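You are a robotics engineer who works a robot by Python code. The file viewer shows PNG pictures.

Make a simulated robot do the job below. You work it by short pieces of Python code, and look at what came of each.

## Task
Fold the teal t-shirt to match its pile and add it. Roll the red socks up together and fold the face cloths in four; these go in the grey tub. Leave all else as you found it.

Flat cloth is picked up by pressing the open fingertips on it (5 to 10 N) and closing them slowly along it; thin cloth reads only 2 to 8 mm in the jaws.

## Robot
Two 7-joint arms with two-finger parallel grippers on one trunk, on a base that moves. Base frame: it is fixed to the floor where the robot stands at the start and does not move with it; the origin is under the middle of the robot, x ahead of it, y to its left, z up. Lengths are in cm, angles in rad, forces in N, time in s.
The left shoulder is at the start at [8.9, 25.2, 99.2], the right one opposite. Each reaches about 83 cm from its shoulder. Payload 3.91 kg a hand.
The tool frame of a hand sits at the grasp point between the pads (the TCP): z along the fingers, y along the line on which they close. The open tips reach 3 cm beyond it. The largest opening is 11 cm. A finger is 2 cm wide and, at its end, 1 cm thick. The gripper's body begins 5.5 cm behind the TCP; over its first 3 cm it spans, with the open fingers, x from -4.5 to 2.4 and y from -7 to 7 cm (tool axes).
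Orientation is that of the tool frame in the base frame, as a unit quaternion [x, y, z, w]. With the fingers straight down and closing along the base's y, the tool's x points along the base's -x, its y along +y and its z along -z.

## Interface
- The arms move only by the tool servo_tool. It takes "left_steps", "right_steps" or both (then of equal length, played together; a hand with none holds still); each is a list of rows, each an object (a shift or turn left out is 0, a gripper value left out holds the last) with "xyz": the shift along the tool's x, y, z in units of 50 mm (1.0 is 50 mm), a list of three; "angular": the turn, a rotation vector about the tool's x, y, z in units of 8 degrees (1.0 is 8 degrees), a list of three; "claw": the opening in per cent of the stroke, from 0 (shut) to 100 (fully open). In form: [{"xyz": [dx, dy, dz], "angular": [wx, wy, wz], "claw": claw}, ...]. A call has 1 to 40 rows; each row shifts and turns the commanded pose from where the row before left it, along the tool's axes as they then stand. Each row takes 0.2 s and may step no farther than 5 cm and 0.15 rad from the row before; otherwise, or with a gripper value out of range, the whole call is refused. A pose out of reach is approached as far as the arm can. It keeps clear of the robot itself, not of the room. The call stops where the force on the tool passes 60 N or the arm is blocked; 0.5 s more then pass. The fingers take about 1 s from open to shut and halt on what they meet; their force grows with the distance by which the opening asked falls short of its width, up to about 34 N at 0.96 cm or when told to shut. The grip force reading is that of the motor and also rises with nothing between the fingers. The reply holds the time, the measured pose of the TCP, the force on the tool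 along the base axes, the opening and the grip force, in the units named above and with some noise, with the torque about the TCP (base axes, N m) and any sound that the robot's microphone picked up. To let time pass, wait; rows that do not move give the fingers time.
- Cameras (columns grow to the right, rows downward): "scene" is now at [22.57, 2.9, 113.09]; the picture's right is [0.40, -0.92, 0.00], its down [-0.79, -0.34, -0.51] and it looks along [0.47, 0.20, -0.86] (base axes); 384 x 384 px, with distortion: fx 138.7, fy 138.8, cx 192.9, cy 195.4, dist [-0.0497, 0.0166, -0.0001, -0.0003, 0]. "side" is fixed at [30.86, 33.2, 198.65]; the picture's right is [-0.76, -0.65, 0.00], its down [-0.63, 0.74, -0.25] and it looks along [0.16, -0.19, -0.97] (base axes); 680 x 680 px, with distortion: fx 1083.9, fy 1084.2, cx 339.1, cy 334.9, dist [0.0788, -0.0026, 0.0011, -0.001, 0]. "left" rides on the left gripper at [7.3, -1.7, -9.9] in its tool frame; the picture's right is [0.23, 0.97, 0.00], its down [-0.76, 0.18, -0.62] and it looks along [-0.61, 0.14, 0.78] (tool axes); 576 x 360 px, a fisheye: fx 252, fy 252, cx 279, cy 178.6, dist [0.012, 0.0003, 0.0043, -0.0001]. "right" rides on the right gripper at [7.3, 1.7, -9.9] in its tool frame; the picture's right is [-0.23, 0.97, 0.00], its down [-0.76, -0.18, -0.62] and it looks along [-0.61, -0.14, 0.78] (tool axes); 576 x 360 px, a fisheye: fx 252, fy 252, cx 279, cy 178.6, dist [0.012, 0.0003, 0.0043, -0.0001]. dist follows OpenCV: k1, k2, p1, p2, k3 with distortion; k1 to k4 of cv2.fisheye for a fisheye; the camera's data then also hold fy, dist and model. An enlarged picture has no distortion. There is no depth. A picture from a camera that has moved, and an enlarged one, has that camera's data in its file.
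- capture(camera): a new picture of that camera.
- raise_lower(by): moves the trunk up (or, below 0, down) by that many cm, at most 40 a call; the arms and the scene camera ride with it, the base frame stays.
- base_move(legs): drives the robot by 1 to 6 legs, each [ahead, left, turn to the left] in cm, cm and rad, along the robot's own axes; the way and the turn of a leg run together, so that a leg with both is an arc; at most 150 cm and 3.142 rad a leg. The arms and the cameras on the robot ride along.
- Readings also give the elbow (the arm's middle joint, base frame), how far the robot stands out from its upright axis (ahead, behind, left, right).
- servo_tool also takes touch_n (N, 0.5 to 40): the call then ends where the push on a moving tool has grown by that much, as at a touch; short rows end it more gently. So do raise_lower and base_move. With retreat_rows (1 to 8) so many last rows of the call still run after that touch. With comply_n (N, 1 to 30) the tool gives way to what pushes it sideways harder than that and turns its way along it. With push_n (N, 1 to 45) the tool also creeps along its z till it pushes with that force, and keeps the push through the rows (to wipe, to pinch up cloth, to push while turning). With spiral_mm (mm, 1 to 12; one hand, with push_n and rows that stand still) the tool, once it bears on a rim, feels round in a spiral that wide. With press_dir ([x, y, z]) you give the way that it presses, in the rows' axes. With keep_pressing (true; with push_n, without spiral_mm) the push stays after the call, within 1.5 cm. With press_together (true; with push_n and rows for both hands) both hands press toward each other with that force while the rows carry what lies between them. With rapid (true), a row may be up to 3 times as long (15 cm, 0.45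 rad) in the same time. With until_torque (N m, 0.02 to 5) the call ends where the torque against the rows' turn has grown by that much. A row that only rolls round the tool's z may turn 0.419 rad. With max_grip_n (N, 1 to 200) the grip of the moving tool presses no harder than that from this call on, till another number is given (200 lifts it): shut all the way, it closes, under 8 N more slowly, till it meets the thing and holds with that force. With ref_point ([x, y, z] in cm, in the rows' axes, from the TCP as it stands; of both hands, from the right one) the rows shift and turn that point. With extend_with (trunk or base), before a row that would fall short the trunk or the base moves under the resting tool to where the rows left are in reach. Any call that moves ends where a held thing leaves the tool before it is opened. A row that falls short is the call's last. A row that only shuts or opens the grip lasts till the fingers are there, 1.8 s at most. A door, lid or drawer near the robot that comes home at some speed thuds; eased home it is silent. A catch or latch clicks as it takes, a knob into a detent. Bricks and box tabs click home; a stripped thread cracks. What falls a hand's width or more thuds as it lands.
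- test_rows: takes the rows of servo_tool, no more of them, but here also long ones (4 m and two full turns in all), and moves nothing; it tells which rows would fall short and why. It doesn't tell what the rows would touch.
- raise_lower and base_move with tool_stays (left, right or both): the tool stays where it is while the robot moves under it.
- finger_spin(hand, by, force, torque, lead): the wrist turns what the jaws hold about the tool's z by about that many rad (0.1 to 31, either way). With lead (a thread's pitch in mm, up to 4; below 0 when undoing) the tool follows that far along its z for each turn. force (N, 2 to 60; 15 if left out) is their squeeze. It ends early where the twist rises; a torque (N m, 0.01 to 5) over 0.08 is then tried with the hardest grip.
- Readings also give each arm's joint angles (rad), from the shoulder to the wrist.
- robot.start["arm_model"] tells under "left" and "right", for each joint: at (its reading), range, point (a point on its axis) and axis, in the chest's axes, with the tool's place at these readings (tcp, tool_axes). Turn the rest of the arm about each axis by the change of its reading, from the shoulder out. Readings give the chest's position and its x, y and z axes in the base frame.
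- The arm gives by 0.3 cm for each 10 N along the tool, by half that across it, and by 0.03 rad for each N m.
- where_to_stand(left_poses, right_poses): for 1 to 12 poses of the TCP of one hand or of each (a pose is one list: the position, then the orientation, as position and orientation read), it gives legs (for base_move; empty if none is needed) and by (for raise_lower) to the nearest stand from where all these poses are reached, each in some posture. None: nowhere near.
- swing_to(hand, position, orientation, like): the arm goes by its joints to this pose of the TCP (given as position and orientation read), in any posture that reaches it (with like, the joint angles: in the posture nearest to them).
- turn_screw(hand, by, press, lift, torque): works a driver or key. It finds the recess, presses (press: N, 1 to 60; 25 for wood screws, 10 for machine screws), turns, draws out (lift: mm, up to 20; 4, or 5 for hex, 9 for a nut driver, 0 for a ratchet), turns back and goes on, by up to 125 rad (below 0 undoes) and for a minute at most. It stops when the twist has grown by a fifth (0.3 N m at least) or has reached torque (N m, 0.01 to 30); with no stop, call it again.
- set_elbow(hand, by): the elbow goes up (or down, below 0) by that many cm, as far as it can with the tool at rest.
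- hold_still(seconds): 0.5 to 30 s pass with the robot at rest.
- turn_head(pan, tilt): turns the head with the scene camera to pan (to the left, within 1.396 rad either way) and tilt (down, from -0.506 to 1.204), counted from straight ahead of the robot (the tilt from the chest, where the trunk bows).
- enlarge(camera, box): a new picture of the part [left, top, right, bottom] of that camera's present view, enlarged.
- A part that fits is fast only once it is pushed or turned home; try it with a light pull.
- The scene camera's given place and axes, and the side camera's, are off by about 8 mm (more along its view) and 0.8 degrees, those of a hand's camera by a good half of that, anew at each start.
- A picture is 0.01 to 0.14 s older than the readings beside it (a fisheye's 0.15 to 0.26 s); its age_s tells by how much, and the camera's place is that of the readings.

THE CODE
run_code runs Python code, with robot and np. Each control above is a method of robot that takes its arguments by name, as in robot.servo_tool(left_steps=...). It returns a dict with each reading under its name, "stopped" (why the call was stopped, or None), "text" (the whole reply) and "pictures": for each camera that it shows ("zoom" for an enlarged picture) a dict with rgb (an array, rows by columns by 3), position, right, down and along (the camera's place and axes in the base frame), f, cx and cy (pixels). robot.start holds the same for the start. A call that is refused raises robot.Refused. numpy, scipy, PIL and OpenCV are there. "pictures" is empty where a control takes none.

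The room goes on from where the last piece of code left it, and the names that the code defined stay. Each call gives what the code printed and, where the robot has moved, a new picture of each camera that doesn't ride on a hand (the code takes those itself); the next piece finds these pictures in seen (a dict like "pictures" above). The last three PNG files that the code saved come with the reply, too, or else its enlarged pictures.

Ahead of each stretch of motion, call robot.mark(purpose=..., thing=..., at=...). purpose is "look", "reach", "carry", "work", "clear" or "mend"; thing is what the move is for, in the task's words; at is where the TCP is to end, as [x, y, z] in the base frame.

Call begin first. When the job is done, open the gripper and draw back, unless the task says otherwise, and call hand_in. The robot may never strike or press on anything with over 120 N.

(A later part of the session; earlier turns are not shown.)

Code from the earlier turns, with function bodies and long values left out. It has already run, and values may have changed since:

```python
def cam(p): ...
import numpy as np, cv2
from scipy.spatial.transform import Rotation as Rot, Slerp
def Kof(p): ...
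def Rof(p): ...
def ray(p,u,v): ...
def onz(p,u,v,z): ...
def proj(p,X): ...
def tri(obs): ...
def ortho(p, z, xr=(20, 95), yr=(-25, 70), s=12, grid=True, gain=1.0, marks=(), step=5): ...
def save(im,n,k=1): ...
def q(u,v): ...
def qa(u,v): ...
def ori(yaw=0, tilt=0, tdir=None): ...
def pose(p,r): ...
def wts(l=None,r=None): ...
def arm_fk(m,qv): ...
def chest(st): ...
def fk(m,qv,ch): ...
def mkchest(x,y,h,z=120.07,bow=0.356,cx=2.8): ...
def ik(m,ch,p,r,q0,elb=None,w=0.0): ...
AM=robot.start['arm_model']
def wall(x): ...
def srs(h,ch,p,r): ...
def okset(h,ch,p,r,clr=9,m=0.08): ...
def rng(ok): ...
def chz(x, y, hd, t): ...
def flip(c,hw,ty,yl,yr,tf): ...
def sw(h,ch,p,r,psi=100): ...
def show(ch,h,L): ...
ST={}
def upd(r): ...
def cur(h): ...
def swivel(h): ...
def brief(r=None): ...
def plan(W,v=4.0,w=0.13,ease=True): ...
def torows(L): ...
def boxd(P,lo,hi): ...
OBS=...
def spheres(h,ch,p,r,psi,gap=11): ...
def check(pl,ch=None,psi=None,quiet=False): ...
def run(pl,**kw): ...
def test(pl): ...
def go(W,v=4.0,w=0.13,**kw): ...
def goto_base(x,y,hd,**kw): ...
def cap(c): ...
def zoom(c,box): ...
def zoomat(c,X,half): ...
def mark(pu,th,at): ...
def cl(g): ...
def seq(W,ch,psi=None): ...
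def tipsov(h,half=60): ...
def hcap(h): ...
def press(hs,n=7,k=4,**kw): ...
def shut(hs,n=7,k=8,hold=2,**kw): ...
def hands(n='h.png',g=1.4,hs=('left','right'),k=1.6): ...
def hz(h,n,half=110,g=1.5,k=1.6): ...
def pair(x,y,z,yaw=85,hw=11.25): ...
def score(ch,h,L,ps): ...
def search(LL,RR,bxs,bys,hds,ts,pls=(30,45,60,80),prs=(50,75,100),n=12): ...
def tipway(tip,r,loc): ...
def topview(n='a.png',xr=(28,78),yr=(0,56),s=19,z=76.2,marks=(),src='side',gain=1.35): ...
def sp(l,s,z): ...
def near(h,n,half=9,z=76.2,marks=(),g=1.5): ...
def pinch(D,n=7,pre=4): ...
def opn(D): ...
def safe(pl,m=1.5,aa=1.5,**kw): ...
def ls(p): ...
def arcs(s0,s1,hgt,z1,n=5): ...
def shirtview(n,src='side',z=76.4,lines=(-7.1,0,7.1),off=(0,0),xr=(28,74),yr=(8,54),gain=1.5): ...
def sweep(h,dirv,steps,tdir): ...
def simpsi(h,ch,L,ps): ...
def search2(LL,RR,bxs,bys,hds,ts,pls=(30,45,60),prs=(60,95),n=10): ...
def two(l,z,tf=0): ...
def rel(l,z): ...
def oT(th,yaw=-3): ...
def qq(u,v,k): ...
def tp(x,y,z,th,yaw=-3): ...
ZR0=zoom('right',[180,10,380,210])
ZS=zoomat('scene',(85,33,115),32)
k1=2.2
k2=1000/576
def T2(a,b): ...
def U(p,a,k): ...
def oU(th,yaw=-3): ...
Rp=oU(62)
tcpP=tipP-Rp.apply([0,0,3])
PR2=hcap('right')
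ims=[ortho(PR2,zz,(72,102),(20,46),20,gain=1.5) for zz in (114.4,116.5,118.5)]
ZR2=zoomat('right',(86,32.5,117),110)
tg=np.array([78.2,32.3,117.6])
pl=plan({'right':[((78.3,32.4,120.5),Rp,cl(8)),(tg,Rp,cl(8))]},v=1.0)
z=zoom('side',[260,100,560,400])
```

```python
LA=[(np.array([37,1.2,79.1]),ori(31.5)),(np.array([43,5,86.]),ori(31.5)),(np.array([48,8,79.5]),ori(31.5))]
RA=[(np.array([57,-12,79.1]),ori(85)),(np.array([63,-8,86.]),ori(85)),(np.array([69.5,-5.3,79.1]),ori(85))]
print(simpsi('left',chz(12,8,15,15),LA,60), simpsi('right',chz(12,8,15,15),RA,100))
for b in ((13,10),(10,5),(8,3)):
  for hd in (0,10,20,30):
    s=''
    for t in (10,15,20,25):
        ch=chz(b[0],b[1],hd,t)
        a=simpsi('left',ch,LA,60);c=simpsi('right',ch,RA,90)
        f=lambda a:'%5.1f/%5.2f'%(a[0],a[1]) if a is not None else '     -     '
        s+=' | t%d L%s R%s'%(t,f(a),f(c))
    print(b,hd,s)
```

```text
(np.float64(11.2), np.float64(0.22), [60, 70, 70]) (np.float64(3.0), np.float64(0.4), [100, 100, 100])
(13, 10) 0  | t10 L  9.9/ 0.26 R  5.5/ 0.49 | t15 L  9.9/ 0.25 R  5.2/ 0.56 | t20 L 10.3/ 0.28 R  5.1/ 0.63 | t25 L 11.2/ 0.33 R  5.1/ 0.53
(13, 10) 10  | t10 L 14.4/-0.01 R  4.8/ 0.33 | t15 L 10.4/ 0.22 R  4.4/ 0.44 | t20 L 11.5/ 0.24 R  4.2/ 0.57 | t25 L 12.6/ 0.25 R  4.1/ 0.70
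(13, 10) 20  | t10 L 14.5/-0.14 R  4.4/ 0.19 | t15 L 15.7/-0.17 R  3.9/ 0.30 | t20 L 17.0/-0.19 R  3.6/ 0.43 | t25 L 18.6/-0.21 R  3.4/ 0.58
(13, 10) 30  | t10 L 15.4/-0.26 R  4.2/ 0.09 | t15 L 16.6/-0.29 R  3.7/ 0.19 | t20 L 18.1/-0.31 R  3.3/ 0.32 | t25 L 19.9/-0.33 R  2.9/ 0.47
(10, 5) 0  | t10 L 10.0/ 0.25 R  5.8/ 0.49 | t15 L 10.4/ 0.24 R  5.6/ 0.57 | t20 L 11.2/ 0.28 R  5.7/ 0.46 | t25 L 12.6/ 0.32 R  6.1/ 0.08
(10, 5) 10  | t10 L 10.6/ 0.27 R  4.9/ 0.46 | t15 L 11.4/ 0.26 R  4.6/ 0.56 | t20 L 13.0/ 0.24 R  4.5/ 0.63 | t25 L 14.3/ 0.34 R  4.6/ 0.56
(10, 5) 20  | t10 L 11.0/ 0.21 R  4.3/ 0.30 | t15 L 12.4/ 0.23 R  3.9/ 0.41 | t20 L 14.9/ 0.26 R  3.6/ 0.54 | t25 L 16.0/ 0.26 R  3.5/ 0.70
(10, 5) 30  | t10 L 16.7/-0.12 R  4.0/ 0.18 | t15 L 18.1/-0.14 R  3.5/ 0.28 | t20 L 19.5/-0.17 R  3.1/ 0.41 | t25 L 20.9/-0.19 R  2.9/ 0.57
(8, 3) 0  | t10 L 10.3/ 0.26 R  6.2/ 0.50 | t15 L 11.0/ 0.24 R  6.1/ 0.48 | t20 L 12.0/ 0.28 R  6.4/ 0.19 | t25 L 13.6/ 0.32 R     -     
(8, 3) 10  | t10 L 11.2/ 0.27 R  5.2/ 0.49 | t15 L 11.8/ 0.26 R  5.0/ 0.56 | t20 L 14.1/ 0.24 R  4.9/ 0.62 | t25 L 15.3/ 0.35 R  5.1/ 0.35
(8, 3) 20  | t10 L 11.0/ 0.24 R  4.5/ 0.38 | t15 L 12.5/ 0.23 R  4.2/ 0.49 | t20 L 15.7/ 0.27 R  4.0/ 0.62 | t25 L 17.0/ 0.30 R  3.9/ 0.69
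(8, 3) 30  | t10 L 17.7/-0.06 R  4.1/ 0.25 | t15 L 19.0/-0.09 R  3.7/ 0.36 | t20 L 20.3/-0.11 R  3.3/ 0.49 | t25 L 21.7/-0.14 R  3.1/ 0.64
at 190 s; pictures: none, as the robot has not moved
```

```python
def straight(h,ch,tcp,psi,az0=-40,pit0=20):
    # tool direction for which q6=0 at this TCP and swivel
    d=np.array([np.cos(np.radians(az0))*np.cos(np.radians(pit0)),np.sin(np.radians(az0))*np.cos(np.radians(pit0)),-np.sin(np.radians(pit0))])
    i=int(round(psi/5))%72
    for it in range(60):
        x=np.array([0,0,1.])-d*d[2];x/=np.linalg.norm(x);R_=Rot.from_matrix(np.stack([x,np.cross(d,x),d],1))
        o=srs(h,ch,tcp,R_)
        if o is None: return None
        q=o[0][i].copy();q[4:]=0
        _,Rm,_=fk(AM[h],q,ch);dn=Rm[:,2]
        e=np.linalg.norm(dn-d);d=d+0.5*(dn-d);d/=np.linalg.norm(d)
        if e<1e-4: break
    return d,q,o[1][i],e
for b,hd,t in (((10,5),10,15),((10,5),10,22),((10,5),20,20),((12,8),10,20)):
    ch=chz(b[0],b[1],hd,t);print(b,hd,t)
    for tcp in ((55,5,90),(60,12,90),(50,0,90),(58,20,90)):
        s=''
        for ps in(30,45,60,75):
            o=straight('left',ch,np.array(tcp,float),ps)
            if o: 
                d,q,E,e=o;s+=' | ps%d az%4.0f pit%3.0f E%s q2 %.2f q4 %.2f'%(ps,np.degrees(np.arctan2(d[1],d[0])),-np.degrees(np.arcsin(d[2])),E.round(0),q[1],q[3])
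        print('  ',tcp,s)
```

```text
(10, 5) 10 15
   (55, 5, 90)  | ps30 az -47 pit-11 E[20. 40. 83.] q2 0.30 q4 1.85 | ps45 az -54 pit -7 E[24. 44. 87.] q2 0.41 q4 1.85 | ps60 az -61 pit -1 E[29. 47. 91.] q2 0.49 q4 1.85 | ps75 az -67 pit  6 E[33. 49. 97.] q2 0.53 q4 1.85
   (60, 12, 90)  | ps30 az -37 pit-11 E[20. 41. 84.] q2 0.32 q4 1.80 | ps45 az -44 pit -6 E[23. 46. 87.] q2 0.45 q4 1.80 | ps60 az -51 pit -1 E[27. 49. 91.] q2 0.56 q4 1.80 | ps75 az -57 pit  6 E[31. 52. 97.] q2 0.63 q4 1.80
   (50, 0, 90)  | ps30 az -55 pit-11 E[20. 40. 83.] q2 0.29 q4 1.89 | ps45 az -62 pit -7 E[25. 43. 87.] q2 0.38 q4 1.89 | ps60 az -69 pit -1 E[30. 46. 91.] q2 0.43 q4 1.89 | ps75 az -75 pit  6 E[35. 47. 97.] q2 0.45 q4 1.89
   (58, 20, 90)  | ps30 az -29 pit-11 E[14. 43. 83.] q2 0.40 q4 1.93 | ps45 az -37 pit -7 E[17. 48. 86.] q2 0.57 q4 1.93 | ps60 az -44 pit -1 E[21. 53. 91.] q2 0.72 q4 1.93 | ps75 az -50 pit  6 E[24. 56. 97.] q2 0.83 q4 1.93
(10, 5) 10 22
   (55, 5, 90)  | ps30 az -44 pit -3 E[19. 39. 90.] q2 0.28 q4 1.70 | ps45 az -51 pit  1 E[23. 43. 93.] q2 0.38 q4 1.70 | ps60 az -58 pit  6 E[27. 46. 97.] q2 0.45 q4 1.70 | ps75 az -64 pit 12 E[ 31.  47. 102.] q2 0.48 q4 1.70
   (60, 12, 90)  | ps30 az -35 pit -3 E[19. 40. 90.] q2 0.29 q4 1.65 | ps45 az -42 pit  1 E[22. 44. 93.] q2 0.41 q4 1.65 | ps60 az -48 pit  6 E[26. 47. 97.] q2 0.51 q4 1.65 | ps75 az -54 pit 12 E[ 30.  49. 102.] q2 0.56 q4 1.65
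   (50, 0, 90)  | ps30 az -52 pit -3 E[19. 39. 90.] q2 0.27 q4 1.74 | ps45 az -59 pit  0 E[23. 42. 93.] q2 0.35 q4 1.74 | ps60 az -66 pit  5 E[28. 44. 97.] q2 0.40 q4 1.74 | ps75 az -72 pit 12 E[ 33.  45. 102.] q2 0.41 q4 1.74
   (58, 20, 90)  | ps30 az -27 pit -3 E[13. 42. 90.] q2 0.37 q4 1.77 | ps45 az -34 pit  0 E[16. 47. 93.] q2 0.52 q4 1.77 | ps60 az -41 pit  5 E[20. 51. 97.] q2 0.66 q4 1.77 | ps75 az -47 pit 12 E[ 23.  54. 102.] q2 0.75 q4 1.77
(10, 5) 20 20
   (55, 5, 90)  | ps30 az -42 pit -5 E[17. 37. 89.] q2 0.16 q4 1.62 | ps45 az -49 pit -1 E[21. 41. 92.] q2 0.24 q4 1.62 | ps60 az -55 pit  4 E[25. 44. 96.] q2 0.29 q4 1.62 | ps75 az -60 pit 11 E[ 29.  46. 101.] q2 0.30 q4 1.62
   (60, 12, 90)  | ps30 az -33 pit -4 E[18. 38. 89.] q2 0.17 q4 1.56 | ps45 az -40 pit -0 E[21. 42. 92.] q2 0.27 q4 1.56 | ps60 az -46 pit  5 E[24. 46. 96.] q2 0.34 q4 1.56 | ps75 az -51 pit 11 E[ 27.  48. 101.] q2 0.37 q4 1.56
   (50, 0, 90)  | ps30 az -49 pit -5 E[17. 37. 89.] q2 0.16 q4 1.68 | ps45 az -56 pit -1 E[21. 40. 91.] q2 0.22 q4 1.68 | ps60 az -63 pit  4 E[25. 43. 96.] q2 0.25 q4 1.68 | ps75 az -68 pit 11 E[ 30.  44. 101.] q2 0.24 q4 1.68
   (58, 20, 90)  | ps30 az -26 pit -5 E[13. 41. 88.] q2 0.29 q4 1.69 | ps45 az -33 pit -1 E[15. 46. 91.] q2 0.42 q4 1.69 | ps60 az -40 pit  4 E[19. 50. 96.] q2 0.52 q4 1.69 | ps75 az -45 pit 10 E[ 22.  53. 101.] q2 0.57 q4 1.69
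(12, 8) 10 20
   (55, 5, 90)  | ps30 az -49 pit -5 E[21. 42. 88.] q2 0.27 q4 1.75 | ps45 az -56 pit -2 E[26. 45. 91.] q2 0.36 q4 1.75 | ps60 az -63 pit  4 E[30. 48. 95.] q2 0.42 q4 1.75 | ps75 az -68 pit 10 E[ 35.  49. 101.] q2 0.44 q4 1.75
   (60, 12, 90)  | ps30 az -39 pit -5 E[21. 43. 88.] q2 0.29 q4 1.72 | ps45 az -46 pit -1 E[25. 47. 91.] q2 0.41 q4 1.72 | ps60 az -53 pit  4 E[29. 50. 95.] q2 0.50 q4 1.72 | ps75 az -59 pit 10 E[ 33.  52. 101.] q2 0.55 q4 1.72
   (50, 0, 90)  | ps30 az -57 pit -5 E[22. 41. 88.] q2 0.25 q4 1.77 | ps45 az -64 pit -2 E[27. 44. 91.] q2 0.32 q4 1.77 | ps60 az -71 pit  3 E[32. 46. 95.] q2 0.36 q4 1.77 | ps75 az -77 pit 10 E[ 36.  47. 100.] q2 0.35 q4 1.77
   (58, 20, 90)  | ps30 az -32 pit -5 E[15. 45. 88.] q2 0.39 q4 1.86 | ps45 az -39 pit -2 E[18. 50. 91.] q2 0.54 q4 1.86 | ps60 az -46 pit  3 E[22. 54. 95.] q2 0.67 q4 1.86 | ps75 az -52 pit 10 E[ 26.  57. 100.] q2 0.75 q4 1.86
at 190 s; pictures: none, as the robot has not moved
```

```python
def pre(p,R_,b2):
    # pose now, that becomes (p,R_) once the base is at b2=(x,y,heading deg)
    bx,by,bh=ST['robot x, y, heading'];Q=Rot.from_euler('z',bh-np.radians(b2[2]))
    return Q.apply(np.array(p,float)-[b2[0],b2[1],0])+[bx,by,0],Q*R_
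B2=(10,5,15)
pR,RR_=pre((56.5,-12.4,92),ori(85),B2);pL,RL_=pre((37.5,2,87),ori(31.5),B2);print(pR,pL)
W={'right':[((77,32.3,122.5),oU(62),None),((68,29,120),ori(160,54,-3),cl(6)),((62,23,105),ori(130,28,-3),cl(4)),(pR,RR_,cl(3.5))],
   'left':[(cur('left')[0]+[-.3,-.3,.5],None,None),((46,38,87),ori(12),None),((41,30,87),ori(42),None),(pL,RL_,cl(3.5))]}
pl=plan(W);print(safe(pl))
for ps in(60,70,80,90,100,120): print(ps,simpsi('right',chz(10,5,15,25.5),RA,ps),simpsi('left',chz(10,5,15,25.5),LA,ps))
```

```text
[61.64 21.2  92.  ] [37.87 22.97 87.  ]
left rows 15 margin (np.float64(0.3), 0, array([ 1.19, -0.1 , -1.33,  1.  ,  0.95, -1.5 ,  0.11])) out of reach [] {'lwall': (3.4, 'elbow', 7)}
right rows 15 margin (np.float64(0.19), 13, array([ 2.12,  0.81, -2.37,  2.03,  1.42, -1.08, -0.1 ])) out of reach [] {'shelf': (4.6, 'fore', 15), 'tub': (5.8, 'body', 0)}
arm-arm (np.float64(7.2), 'wrist', 'body', 10)
True
60 (np.float64(6.4), np.float64(0.37), [60, 60, 60]) (np.float64(15.3), np.float64(0.33), [60, 60, 60])
70 (np.float64(5.6), np.float64(0.47), [70, 70, 70]) (np.float64(14.7), np.float64(0.31), [70, 70, 70])
80 (np.float64(4.8), np.float64(0.59), [80, 80, 80]) (np.float64(14.6), np.float64(0.27), [80, 80, 80])
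90 (np.float64(4.0), np.float64(0.69), [90, 90, 90]) (np.float64(15.2), np.float64(0.22), [90, 90, 90])
100 (np.float64(3.3), np.float64(0.69), [100, 100, 100]) (np.float64(19.3), np.float64(0.01), [120, 120, 120])
120 (np.float64(2.2), np.float64(0.31), [120, 120, 120]) (np.float64(19.3), np.float64(0.01), [120, 120, 120])
at 190 s; pictures: scene, side
```

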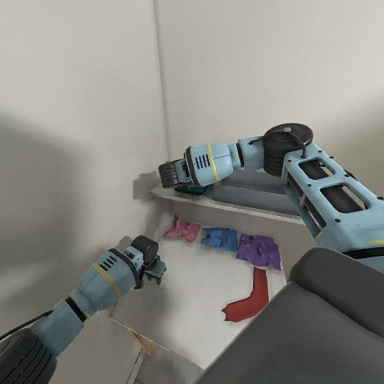

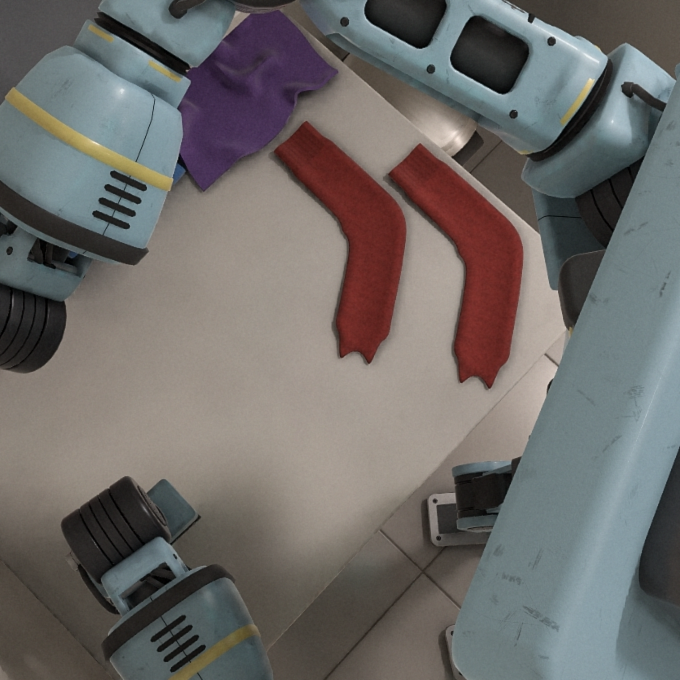

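```python
mark('clear','teal t-shirt',pR); run(pl)
z=zoomat('scene',(85,33,115.5),20); save(np.clip(z['rgb']*1.4,0,255).astype(np.uint8),'a.png',900/z['rgb'].shape[0])
def basecheck(b2,n=8):
    bx,by,bh=ST['robot x, y, heading'];ch=chest(ST);out={}
    for h in('left','right'):
        S=spheres(h,ch,*cur(h),swivel(h))[0];P=np.array([s[1] for s in S]+[cur(h)[0]+cur(h)[1].apply([0,0,2.5])]);rd=np.array([s[2] for s in S]+[1.]);nm=[s[0] for s in S]+['tip']
        for f in np.linspace(0,1,n):
            Q=Rot.from_euler('z',f*(np.radians(b2[2])-bh));c=np.array([bx+(b2[0]-bx)*f,by+(b2[1]-by)*f,0]);X=Q.apply(P-[bx,by,0])+c
            for k,(lo,hi) in OBS.items():
                d=boxd(X,lo,hi)-rd;j=d.argmin()
                if (h,k) not in out or d[j]<out[(h,k)][0]: out[(h,k)]=(round(float(d[j]),1),nm[j],round(f,2))
    print({k:v for k,v in out.items() if v[0]<7}); return min(v[0] for v in out.values())
print(basecheck(B2))
```

```text
l [37.88 22.95 87.02] z [ 0.  0. -1.] F [ 0.   0.4 -0.1] gap 3.35 grip 0.0 E [13.1  40.29 99.79] sw 40 q [ 0.84 -0.07 -1.35  1.68  0.67 -1.85  1.8 ]
r [61.42 21.2  92.09] z [-0.01 -0.   -1.  ] F [-0.3  0.2  0.1] gap 3.48 grip 0.1 E [ 65.88  -7.1  122.69] sw 105 q [ 1.67  0.97 -1.93  1.91  1.4  -1.2  -0.24]
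  > left joints allow a turn about the tool's z of: [5.236, -1.047]
  > right joints allow a turn about the tool's z of: [3.142, -2.793]
  > stops so far: 1
{('right', 'shelf'): (3.6, 'fore', np.float64(0.0)), ('right', 'tub'): (3.0, 'elbow', np.float64(0.0))}
3.0
at 194 s; pictures: scene, side, a.png
```

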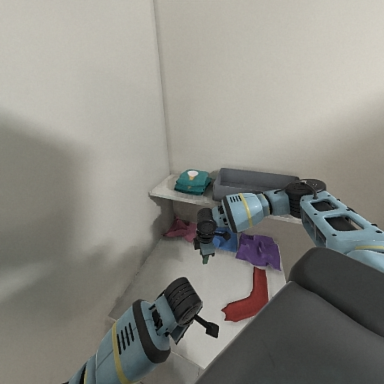

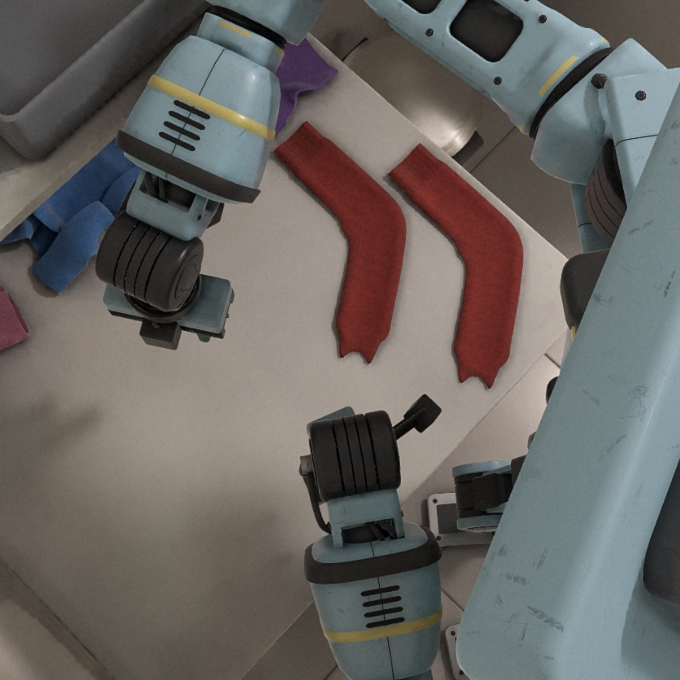

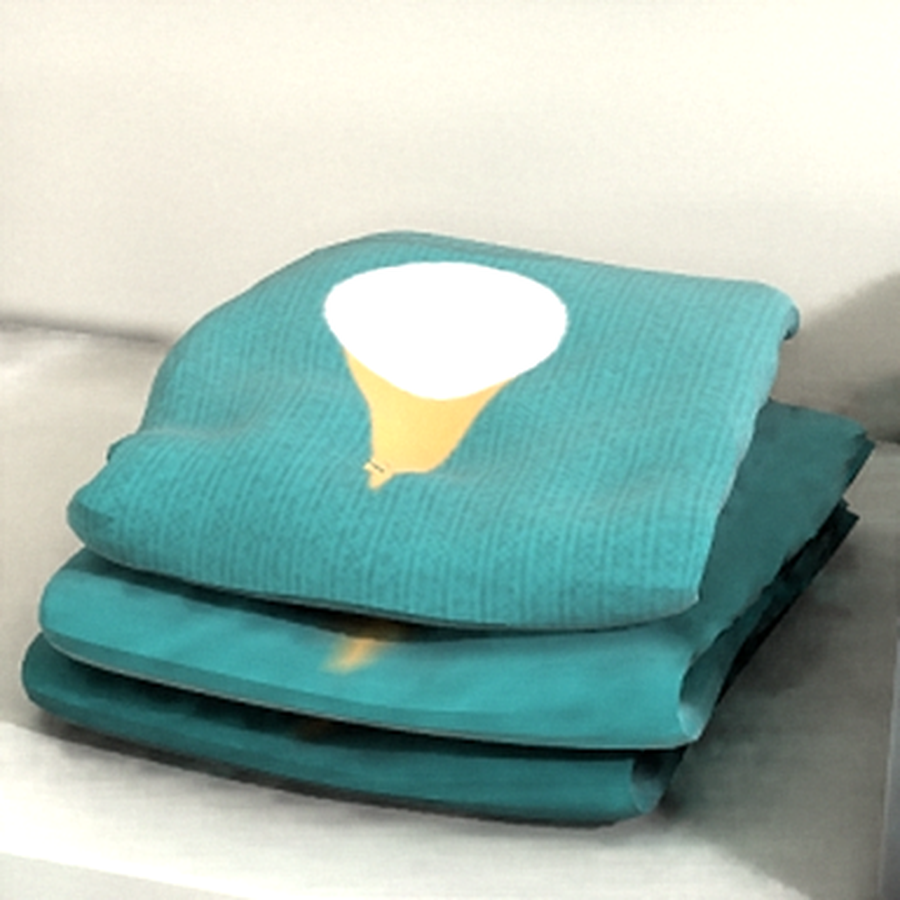

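```python
k4=1000/ZR2['rgb'].shape[0]
for n,a,b in [('circ top',(428,297),(468,440)),('circ R',(502,328),(568,520)),('circ L',(363,322),(333,548)),('circ bottom',(432,377),(478,648)),('star tip',(393,410),(528,808)),('pile BR',(680,402),(765,405)),('BR',(622,314),(640,308))]:
    print(n,*tri([U(ZS,a,k1),U(ZR2,b,k4)]))
for n,a,b in [('circ R',(300,527),(568,520)),('star tip',(468,652),(528,808)),('pile BR',(295,232),(765,405)),('circ-star R',(352,552),(556,592)),('circ-star L',(398,685),(392,630))]:
    print(n,*tri([U(ZR0,a,k2),U(ZR2,b,k4)]))
```

```text
circ top [ 86.33  32.94 120.33] [0.79, 0.79]
circ R [ 85.17  30.6  119.42] [0.11, 0.11]
circ L [ 86.62  36.09 118.53] [0.3, 0.3]
circ bottom [ 83.83  32.96 117.75] [0.16, 0.16]
star tip [ 79.56  32.82 118.35] [0.13, 0.13]
pile BR [ 91.04  24.55 114.69] [0.01, 0.01]
BR [ 92.65  27.45 117.46] [0.07, 0.07]
circ R [ 85.7   30.3  118.97] [0.4, 0.4]
star tip [ 79.8   32.56 118.12] [0.18, 0.18]
pile BR [ 91.42  24.24 114.44] [0.23, 0.23]
circ-star R [ 84.42  30.95 118.34] [0.31, 0.31]
circ-star L [ 84.33  34.61 118.48] [0.18, 0.18]
at 194 s; pictures: none, as the robot has not moved
```

```python
Rq=oU(68)
top=np.array([87.8,32.2,122.3])
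W={'right':[((62,23,105),ori(130,28,-3),cl(4)),((68,29,120),ori(160,54,-3),cl(6)),((79,32.2,124.5),oU(65),cl(6)),(top,Rq,cl(6))]}
pl=plan(W)
if safe(pl):
    mark('reach','teal t-shirt',top); run(pl)
    tg=np.array([87.8,32.2,117.2]);pl=plan({'right':[(tg,Rq,None)]},v=1.0)
    if safe(pl):
        mark('work','teal t-shirt',tg); r=run(pl,touch_n=6)
z=zoomat('right',(89,32.5,117),150); save(np.clip(z['rgb']*1.5,0,255).astype(np.uint8),'c.png',900/z['rgb'].shape[0])
```

```text
right rows 16 margin (np.float64(0.12), 10, array([ 2.12,  0.68, -1.86,  1.95,  1.01, -1.89, -0.82])) out of reach [] {'shelf': (3.6, 'fore', 0), 'tub': (3.0, 'elbow', 0)}
arm-arm (np.float64(8.0), 'wrist', 'body', 4)
l [37.89 22.97 87.03] z [-0.  0. -1.] F [ 0.   0.3 -0.2] gap 3.35 grip 0.0 E [13.23 40.29 99.69] sw 40 q [ 0.84 -0.07 -1.35  1.68  0.67 -1.85  1.8 ]
r [ 87.76  32.06 122.33] z [ 0.93 -0.06 -0.37] F [-0.2 -0.2  0.2] gap 5.97 grip 0.1 E [ 63.11   3.61 135.21] sw 115 q [ 2.15  0.59 -2.15  1.33  0.78 -1.41 -1.39]
  > right joints allow a turn about the tool's z of: [5.76, -1.745]
  > stops so far: 1
right rows 7 margin (np.float64(0.45), 0, array([ 2.13,  0.61, -2.11,  1.33,  0.75, -1.42, -1.4 ])) out of reach [] {'shelf': (4.2, 'body', 7), 'tub': (3.7, 'body', 6)}
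arm-arm (np.float64(23.3), 'wrist', 'upper', 7)
STOPPED: stopped in row 7 (right hand): the force on the tool changed by as much as was asked; the commanded pose now lies on the row's line, as far along as the tool got
l [37.86 22.95 86.99] z [-0.  0. -1.] F [-0.1  0.3  0. ] gap 3.35 grip 0.0 E [13.23 40.29 99.69] sw 40 q [ 0.84 -0.07 -1.35  1.68  0.67 -1.85  1.8 ]
r [ 87.77  32.17 118.1 ] z [ 0.93 -0.05 -0.37] F [-0.4 -0.5  3.4] gap 5.97 grip 0.0 E [ 63.6   4.  133.1] sw 115 q [ 2.08  0.6  -2.16  1.34  0.72 -1.39 -1.32]
  > right joints allow a turn about the tool's z of: [5.585, -1.745]
  > stops so far: 1
  > stopped in row 7 (right hand): the force on the tool changed by as much as was asked; the commanded pose now lies on the row's line, as far along as the tool got
at 201 s; pictures: scene, side, c.png
```

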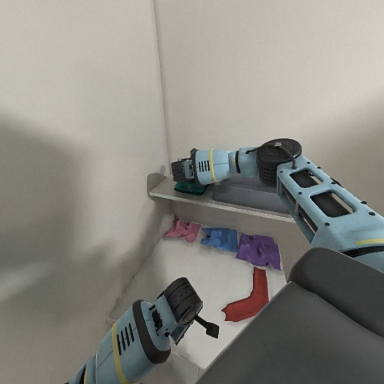

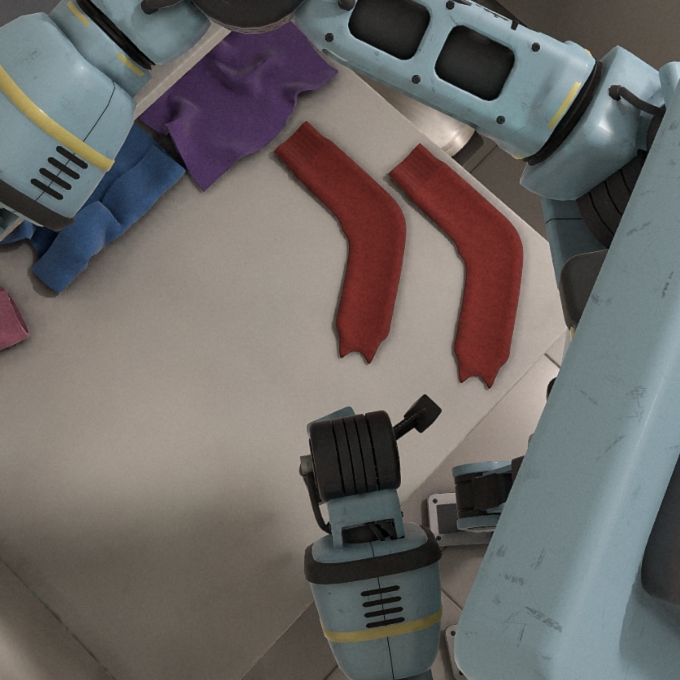

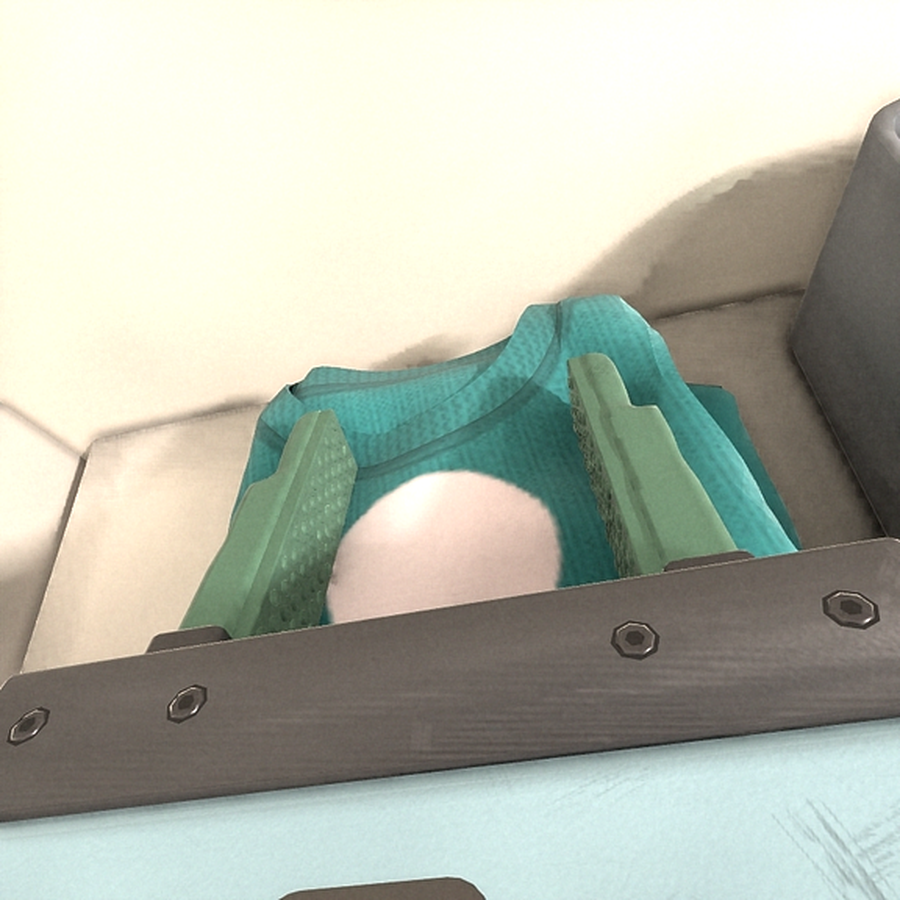

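```python
W={'right':[((87,32.2,122.8),oU(67),None),((78,31.5,124),oU(63),None),((68,29,120),ori(160,54,-3),cl(5)),((61,23,105),ori(130,28,-3),cl(4)),(pR+[-1,0,0],RR_,cl(3.5))]}
pl=plan(W)
if safe(pl):
    mark('clear','teal t-shirt',pR); run(pl)
z=zoomat('scene',(85,33,115.5),20); save(np.clip(z['rgb']*1.4,0,255).astype(np.uint8),'a.png',900/z['rgb'].shape[0]); ZPILE=z
print(basecheck(B2))
```

```text
right rows 17 margin (np.float64(0.25), 7, array([ 2.29,  0.63, -2.07,  1.95,  1.12, -1.76, -0.74])) out of reach [] {'shelf': (4.8, 'fore', 17), 'tub': (3.7, 'body', 0)}
arm-arm (np.float64(7.0), 'wrist', 'body', 13)
l [37.89 22.98 87.03] z [-0.  0. -1.] F [-0.2  0.3  0. ] gap 3.35 grip 0.1 E [13.1  40.29 99.8 ] sw 40 q [ 0.84 -0.07 -1.35  1.68  0.67 -1.85  1.8 ]
r [60.59 21.17 92.01] z [-0.01  0.   -1.  ] F [-0.5  0.3  0.4] gap 3.56 grip 0.0 E [ 65.89  -6.9  122.8 ] sw 105 q [ 1.68  0.96 -1.94  1.94  1.38 -1.19 -0.21]
  > right joints allow a turn about the tool's z of: [3.142, -2.793]
  > stops so far: 1
{('right', 'shelf'): (4.1, 'fore', np.float64(0.0)), ('right', 'tub'): (3.0, 'elbow', np.float64(0.0))}
3.0
at 204 s; pictures: scene, side, a.png
```

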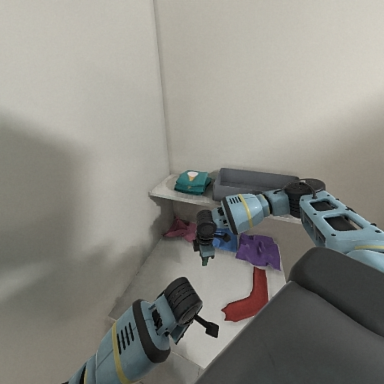

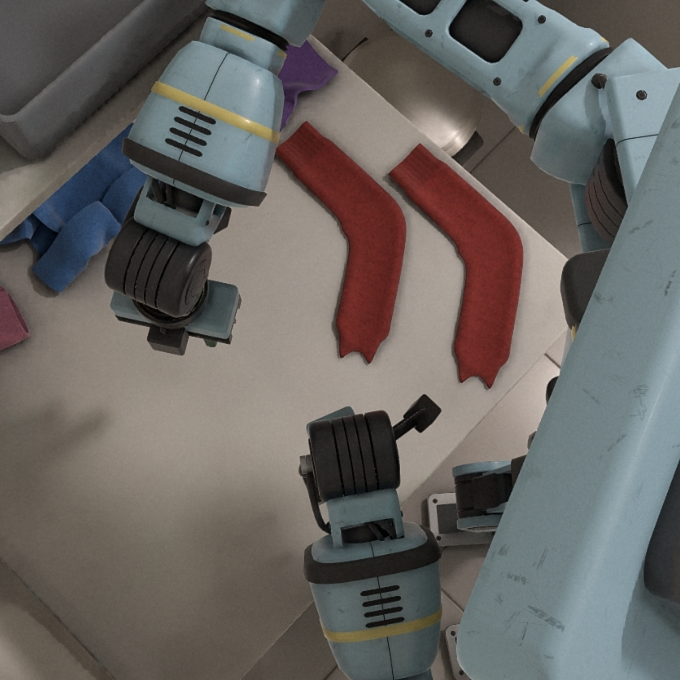

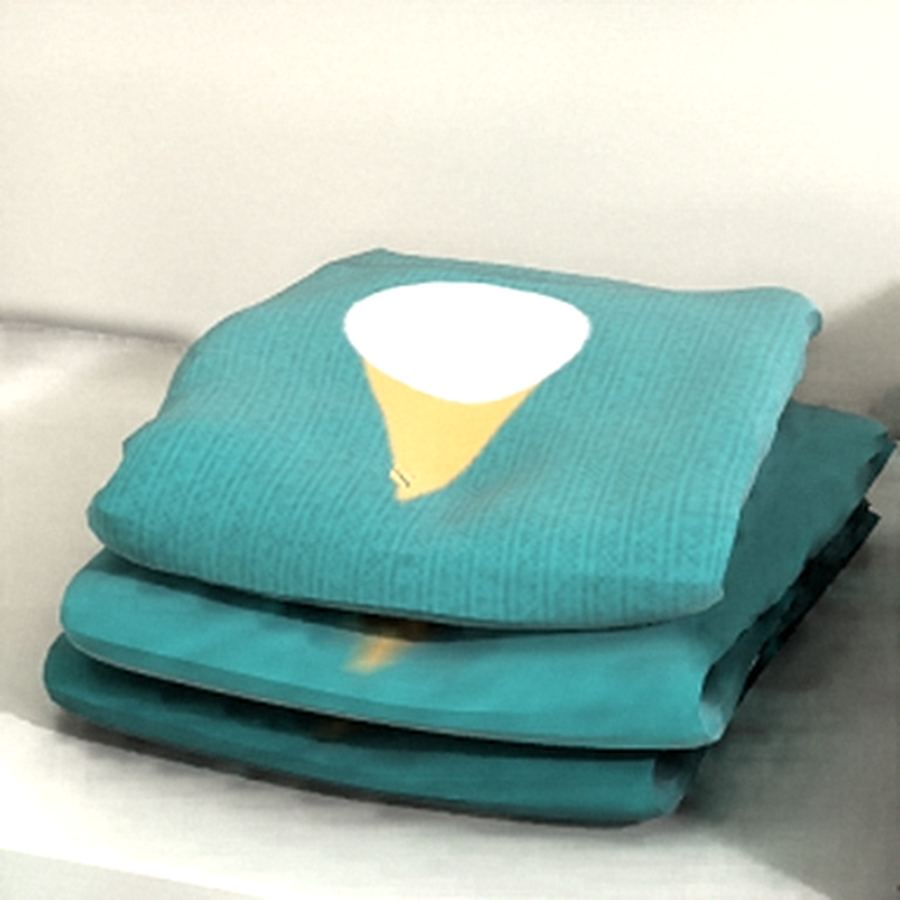

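```python
B2=(9,5.2,15)
mark('reach','red socks',(55,-12,92)); goto_base(*B2)
upd(robot.turn_head(pan=-0.25,tilt=0.8))
near('right','a.png',half=12,z=76.5); near('left','b.png',half=11,z=76.5)
```

```text
l [36.36  1.03 87.  ] z [ 0.  0. -1.] F [ 0.3  0.3 -0.1] gap 3.35 grip 0.0 E [26.01 29.4  99.81] sw 40 q [ 0.84 -0.07 -1.35  1.68  0.67 -1.85  1.8 ]
r [ 53.91 -13.45  91.97] z [-0.    0.01 -1.  ] F [-0.4  0.   0. ] gap 3.56 grip 0.0 E [ 42.1 -39.5 122.8] sw 105 q [ 1.68  0.96 -1.94  1.94  1.38 -1.19 -0.21]
  > stops so far: 1
base [9.14, 5.04, 0.227]
at 208 s; pictures: scene, side, a.png, b.png
```

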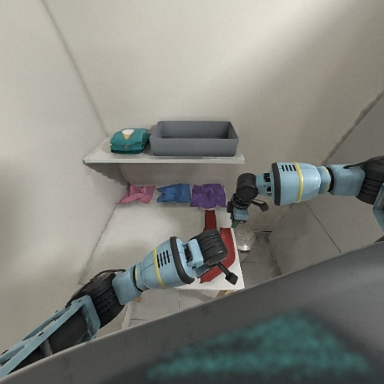

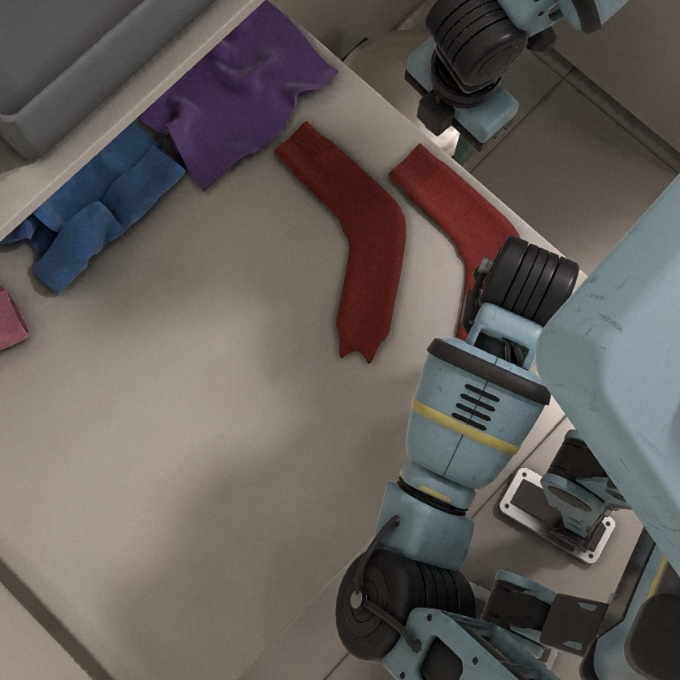

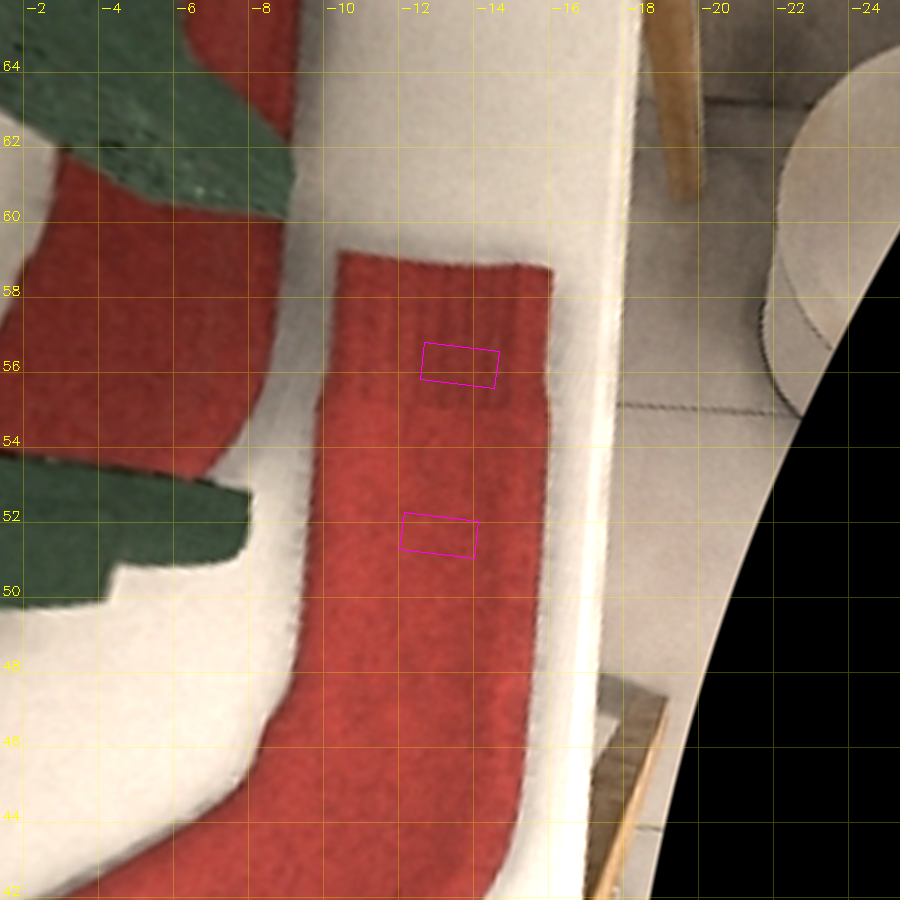

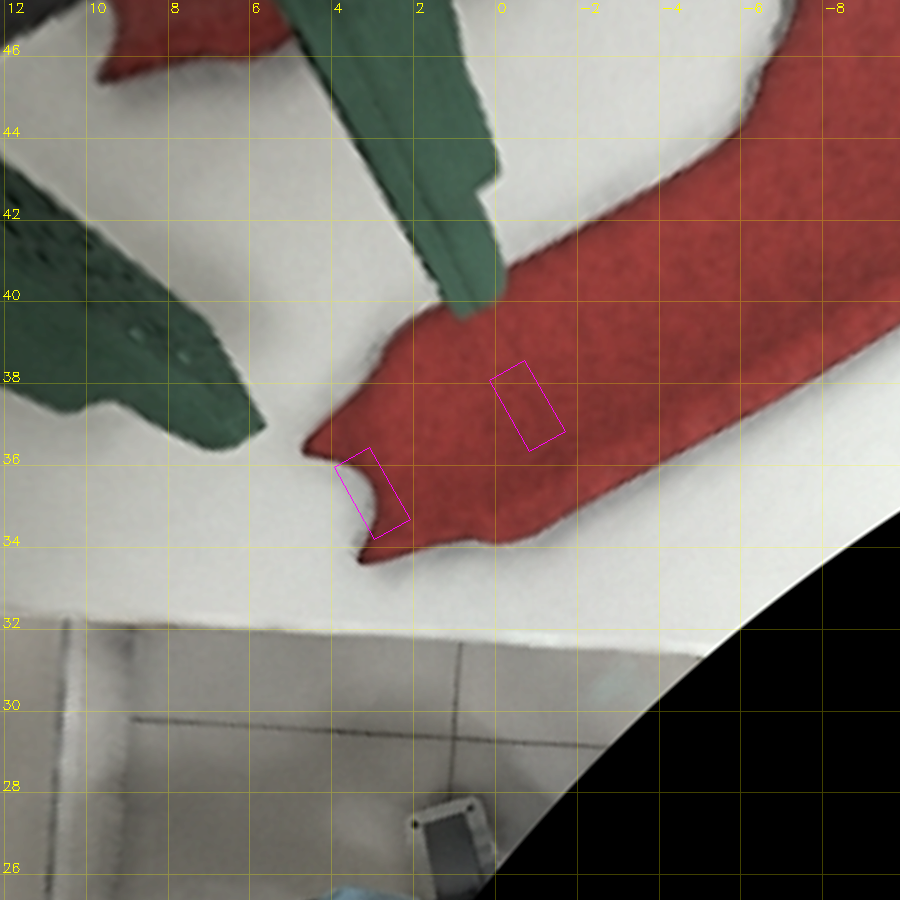

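```python
W={'right':[((56,-13.1,84),ori(85),None),((56.5,-13.0,79.9),ori(85),None)],'left':[((36.5,0.9,82.5),ori(29.5),None),((36.5,0.8,79.9),ori(29.5),None)]}
pl=plan(W,v=3.2)
if safe(pl):
    mark('reach','red socks',(56.5,-13,79.2)); run(pl)
    print(cur('left')[1].apply([0,1,0]),cur('right')[1].apply([0,1,0]))
    pinch({'left':-1,'right':1},n=7)
hands('h.png')
```

```text
left rows 5 margin (np.float64(0.15), 0, array([ 0.83, -0.08, -1.34,  1.68,  0.66, -1.86,  1.79])) out of reach [] {}
right rows 5 margin (np.float64(0.58), 0, array([ 1.71,  0.95, -1.98,  1.94,  1.39, -1.17, -0.2 ])) out of reach [] {}
arm-arm (np.float64(8.6), 'body', 'body', 0)
l [36.49  0.77 79.86] z [ 0.  0. -1.] F [0.4 0.2 0.2] gap 3.35 grip 0.1 E [24.21 29.02 98.5 ] sw 40 q [ 0.77 -0.07 -1.41  1.5   0.59 -1.67  1.73]
r [ 56.53 -12.97  79.9 ] z [ 0.  0. -1.] F [-0.1  0.   0.2] gap 3.56 grip 0.1 E [ 43.99 -34.81 116.89] sw 110 q [ 1.45  0.78 -1.98  1.59  1.31 -0.97 -0.32]
  > left joints allow a turn about the tool's z of: [5.061, -1.047]
  > right joints allow a turn about the tool's z of: [3.316, -2.618]
  > stops so far: 1
[-0.49  0.87  0.  ] [-1.    0.09  0.  ]
l [37.11 -0.43 78.74] z [ 0. -0. -1.] F [-0.7  1.6  5.2] gap 0.22 grip 33.8 E [24.2  27.61 98.59] sw 40 q [ 0.77 -0.12 -1.42  1.42  0.58 -1.62  1.7 ]
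r [ 55.16 -12.8   79.09] z [ 0.  0. -1.] F [1.2 0.3 7.6] gap 0.3 grip 34.1 E [ 43.69 -35.   116.3 ] sw 110 q [ 1.42  0.79 -1.99  1.63  1.26 -0.96 -0.27]
  > left joints allow a turn about the tool's z of: [5.061, -0.524]
  > right joints allow a turn about the tool's z of: [3.316, -2.793]
  > stops so far: 1
at 211 s; pictures: scene, side, h.png
```

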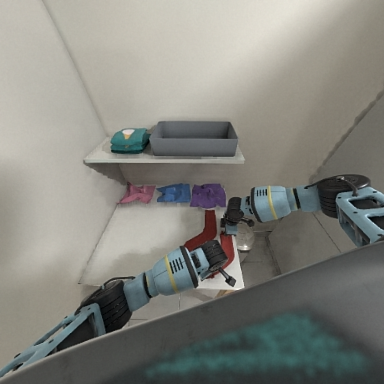

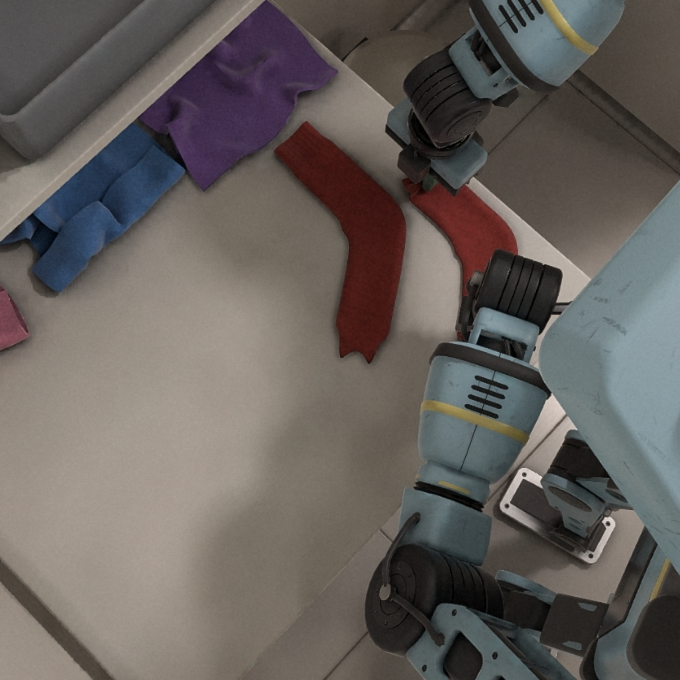

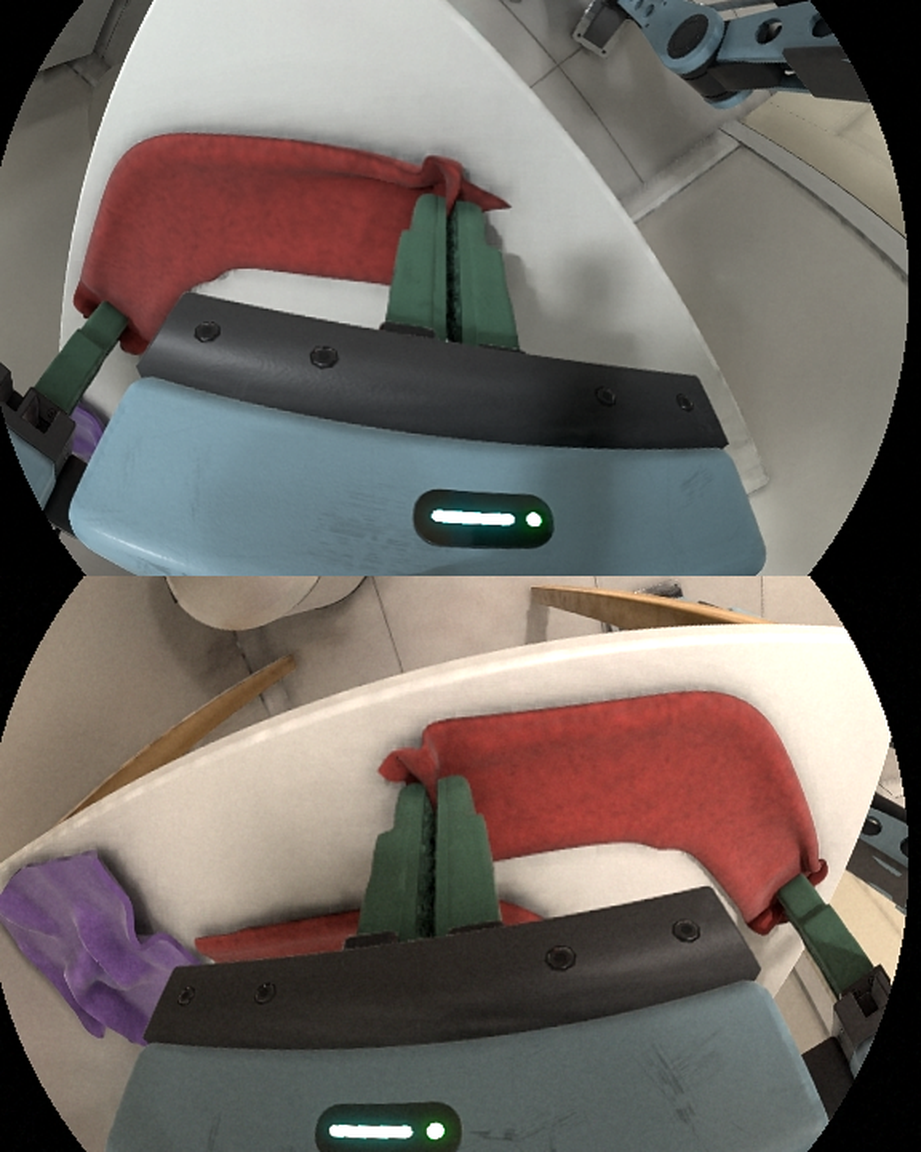

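```python
L0=cur('left')[0].copy();R0_=cur('right')[0].copy()
def both(ds): return {'left':[(L0+np.array(d,float),None,None) for d in ds],'right':[(R0_+np.array(d,float),None,None) for d in ds]}
pl=plan(both([(0.5,0.3,3.5),(3.5,2.2,7.5),(9.5,5.8,8)]),v=2.6)
if safe(pl):
    mark('carry','red socks',R0_+[11.2,6.9,1]); run(pl)
hands('h.png')
topview('a.png',xr=(28,80),yr=(-22,18),s=18,z=76.5,src='side',gain=1.5)
```

```text
left rows 8 margin (np.float64(0.21), 5, array([ 0.86, -0.09, -1.26,  1.52,  0.65, -1.8 ,  1.64])) out of reach [] {}
right rows 8 margin (np.float64(0.52), 3, array([ 1.59,  0.8 , -2.04,  1.7 ,  1.37, -1.01, -0.28])) out of reach [] {'shelf': (1.1, 'wrist', 8), 'tub': (5.1, 'wrist', 8)}
arm-arm (np.float64(6.7), 'body', 'body', 0)
NOT SAFE
at 211 s; pictures: scene, side, h.png, a.png
```

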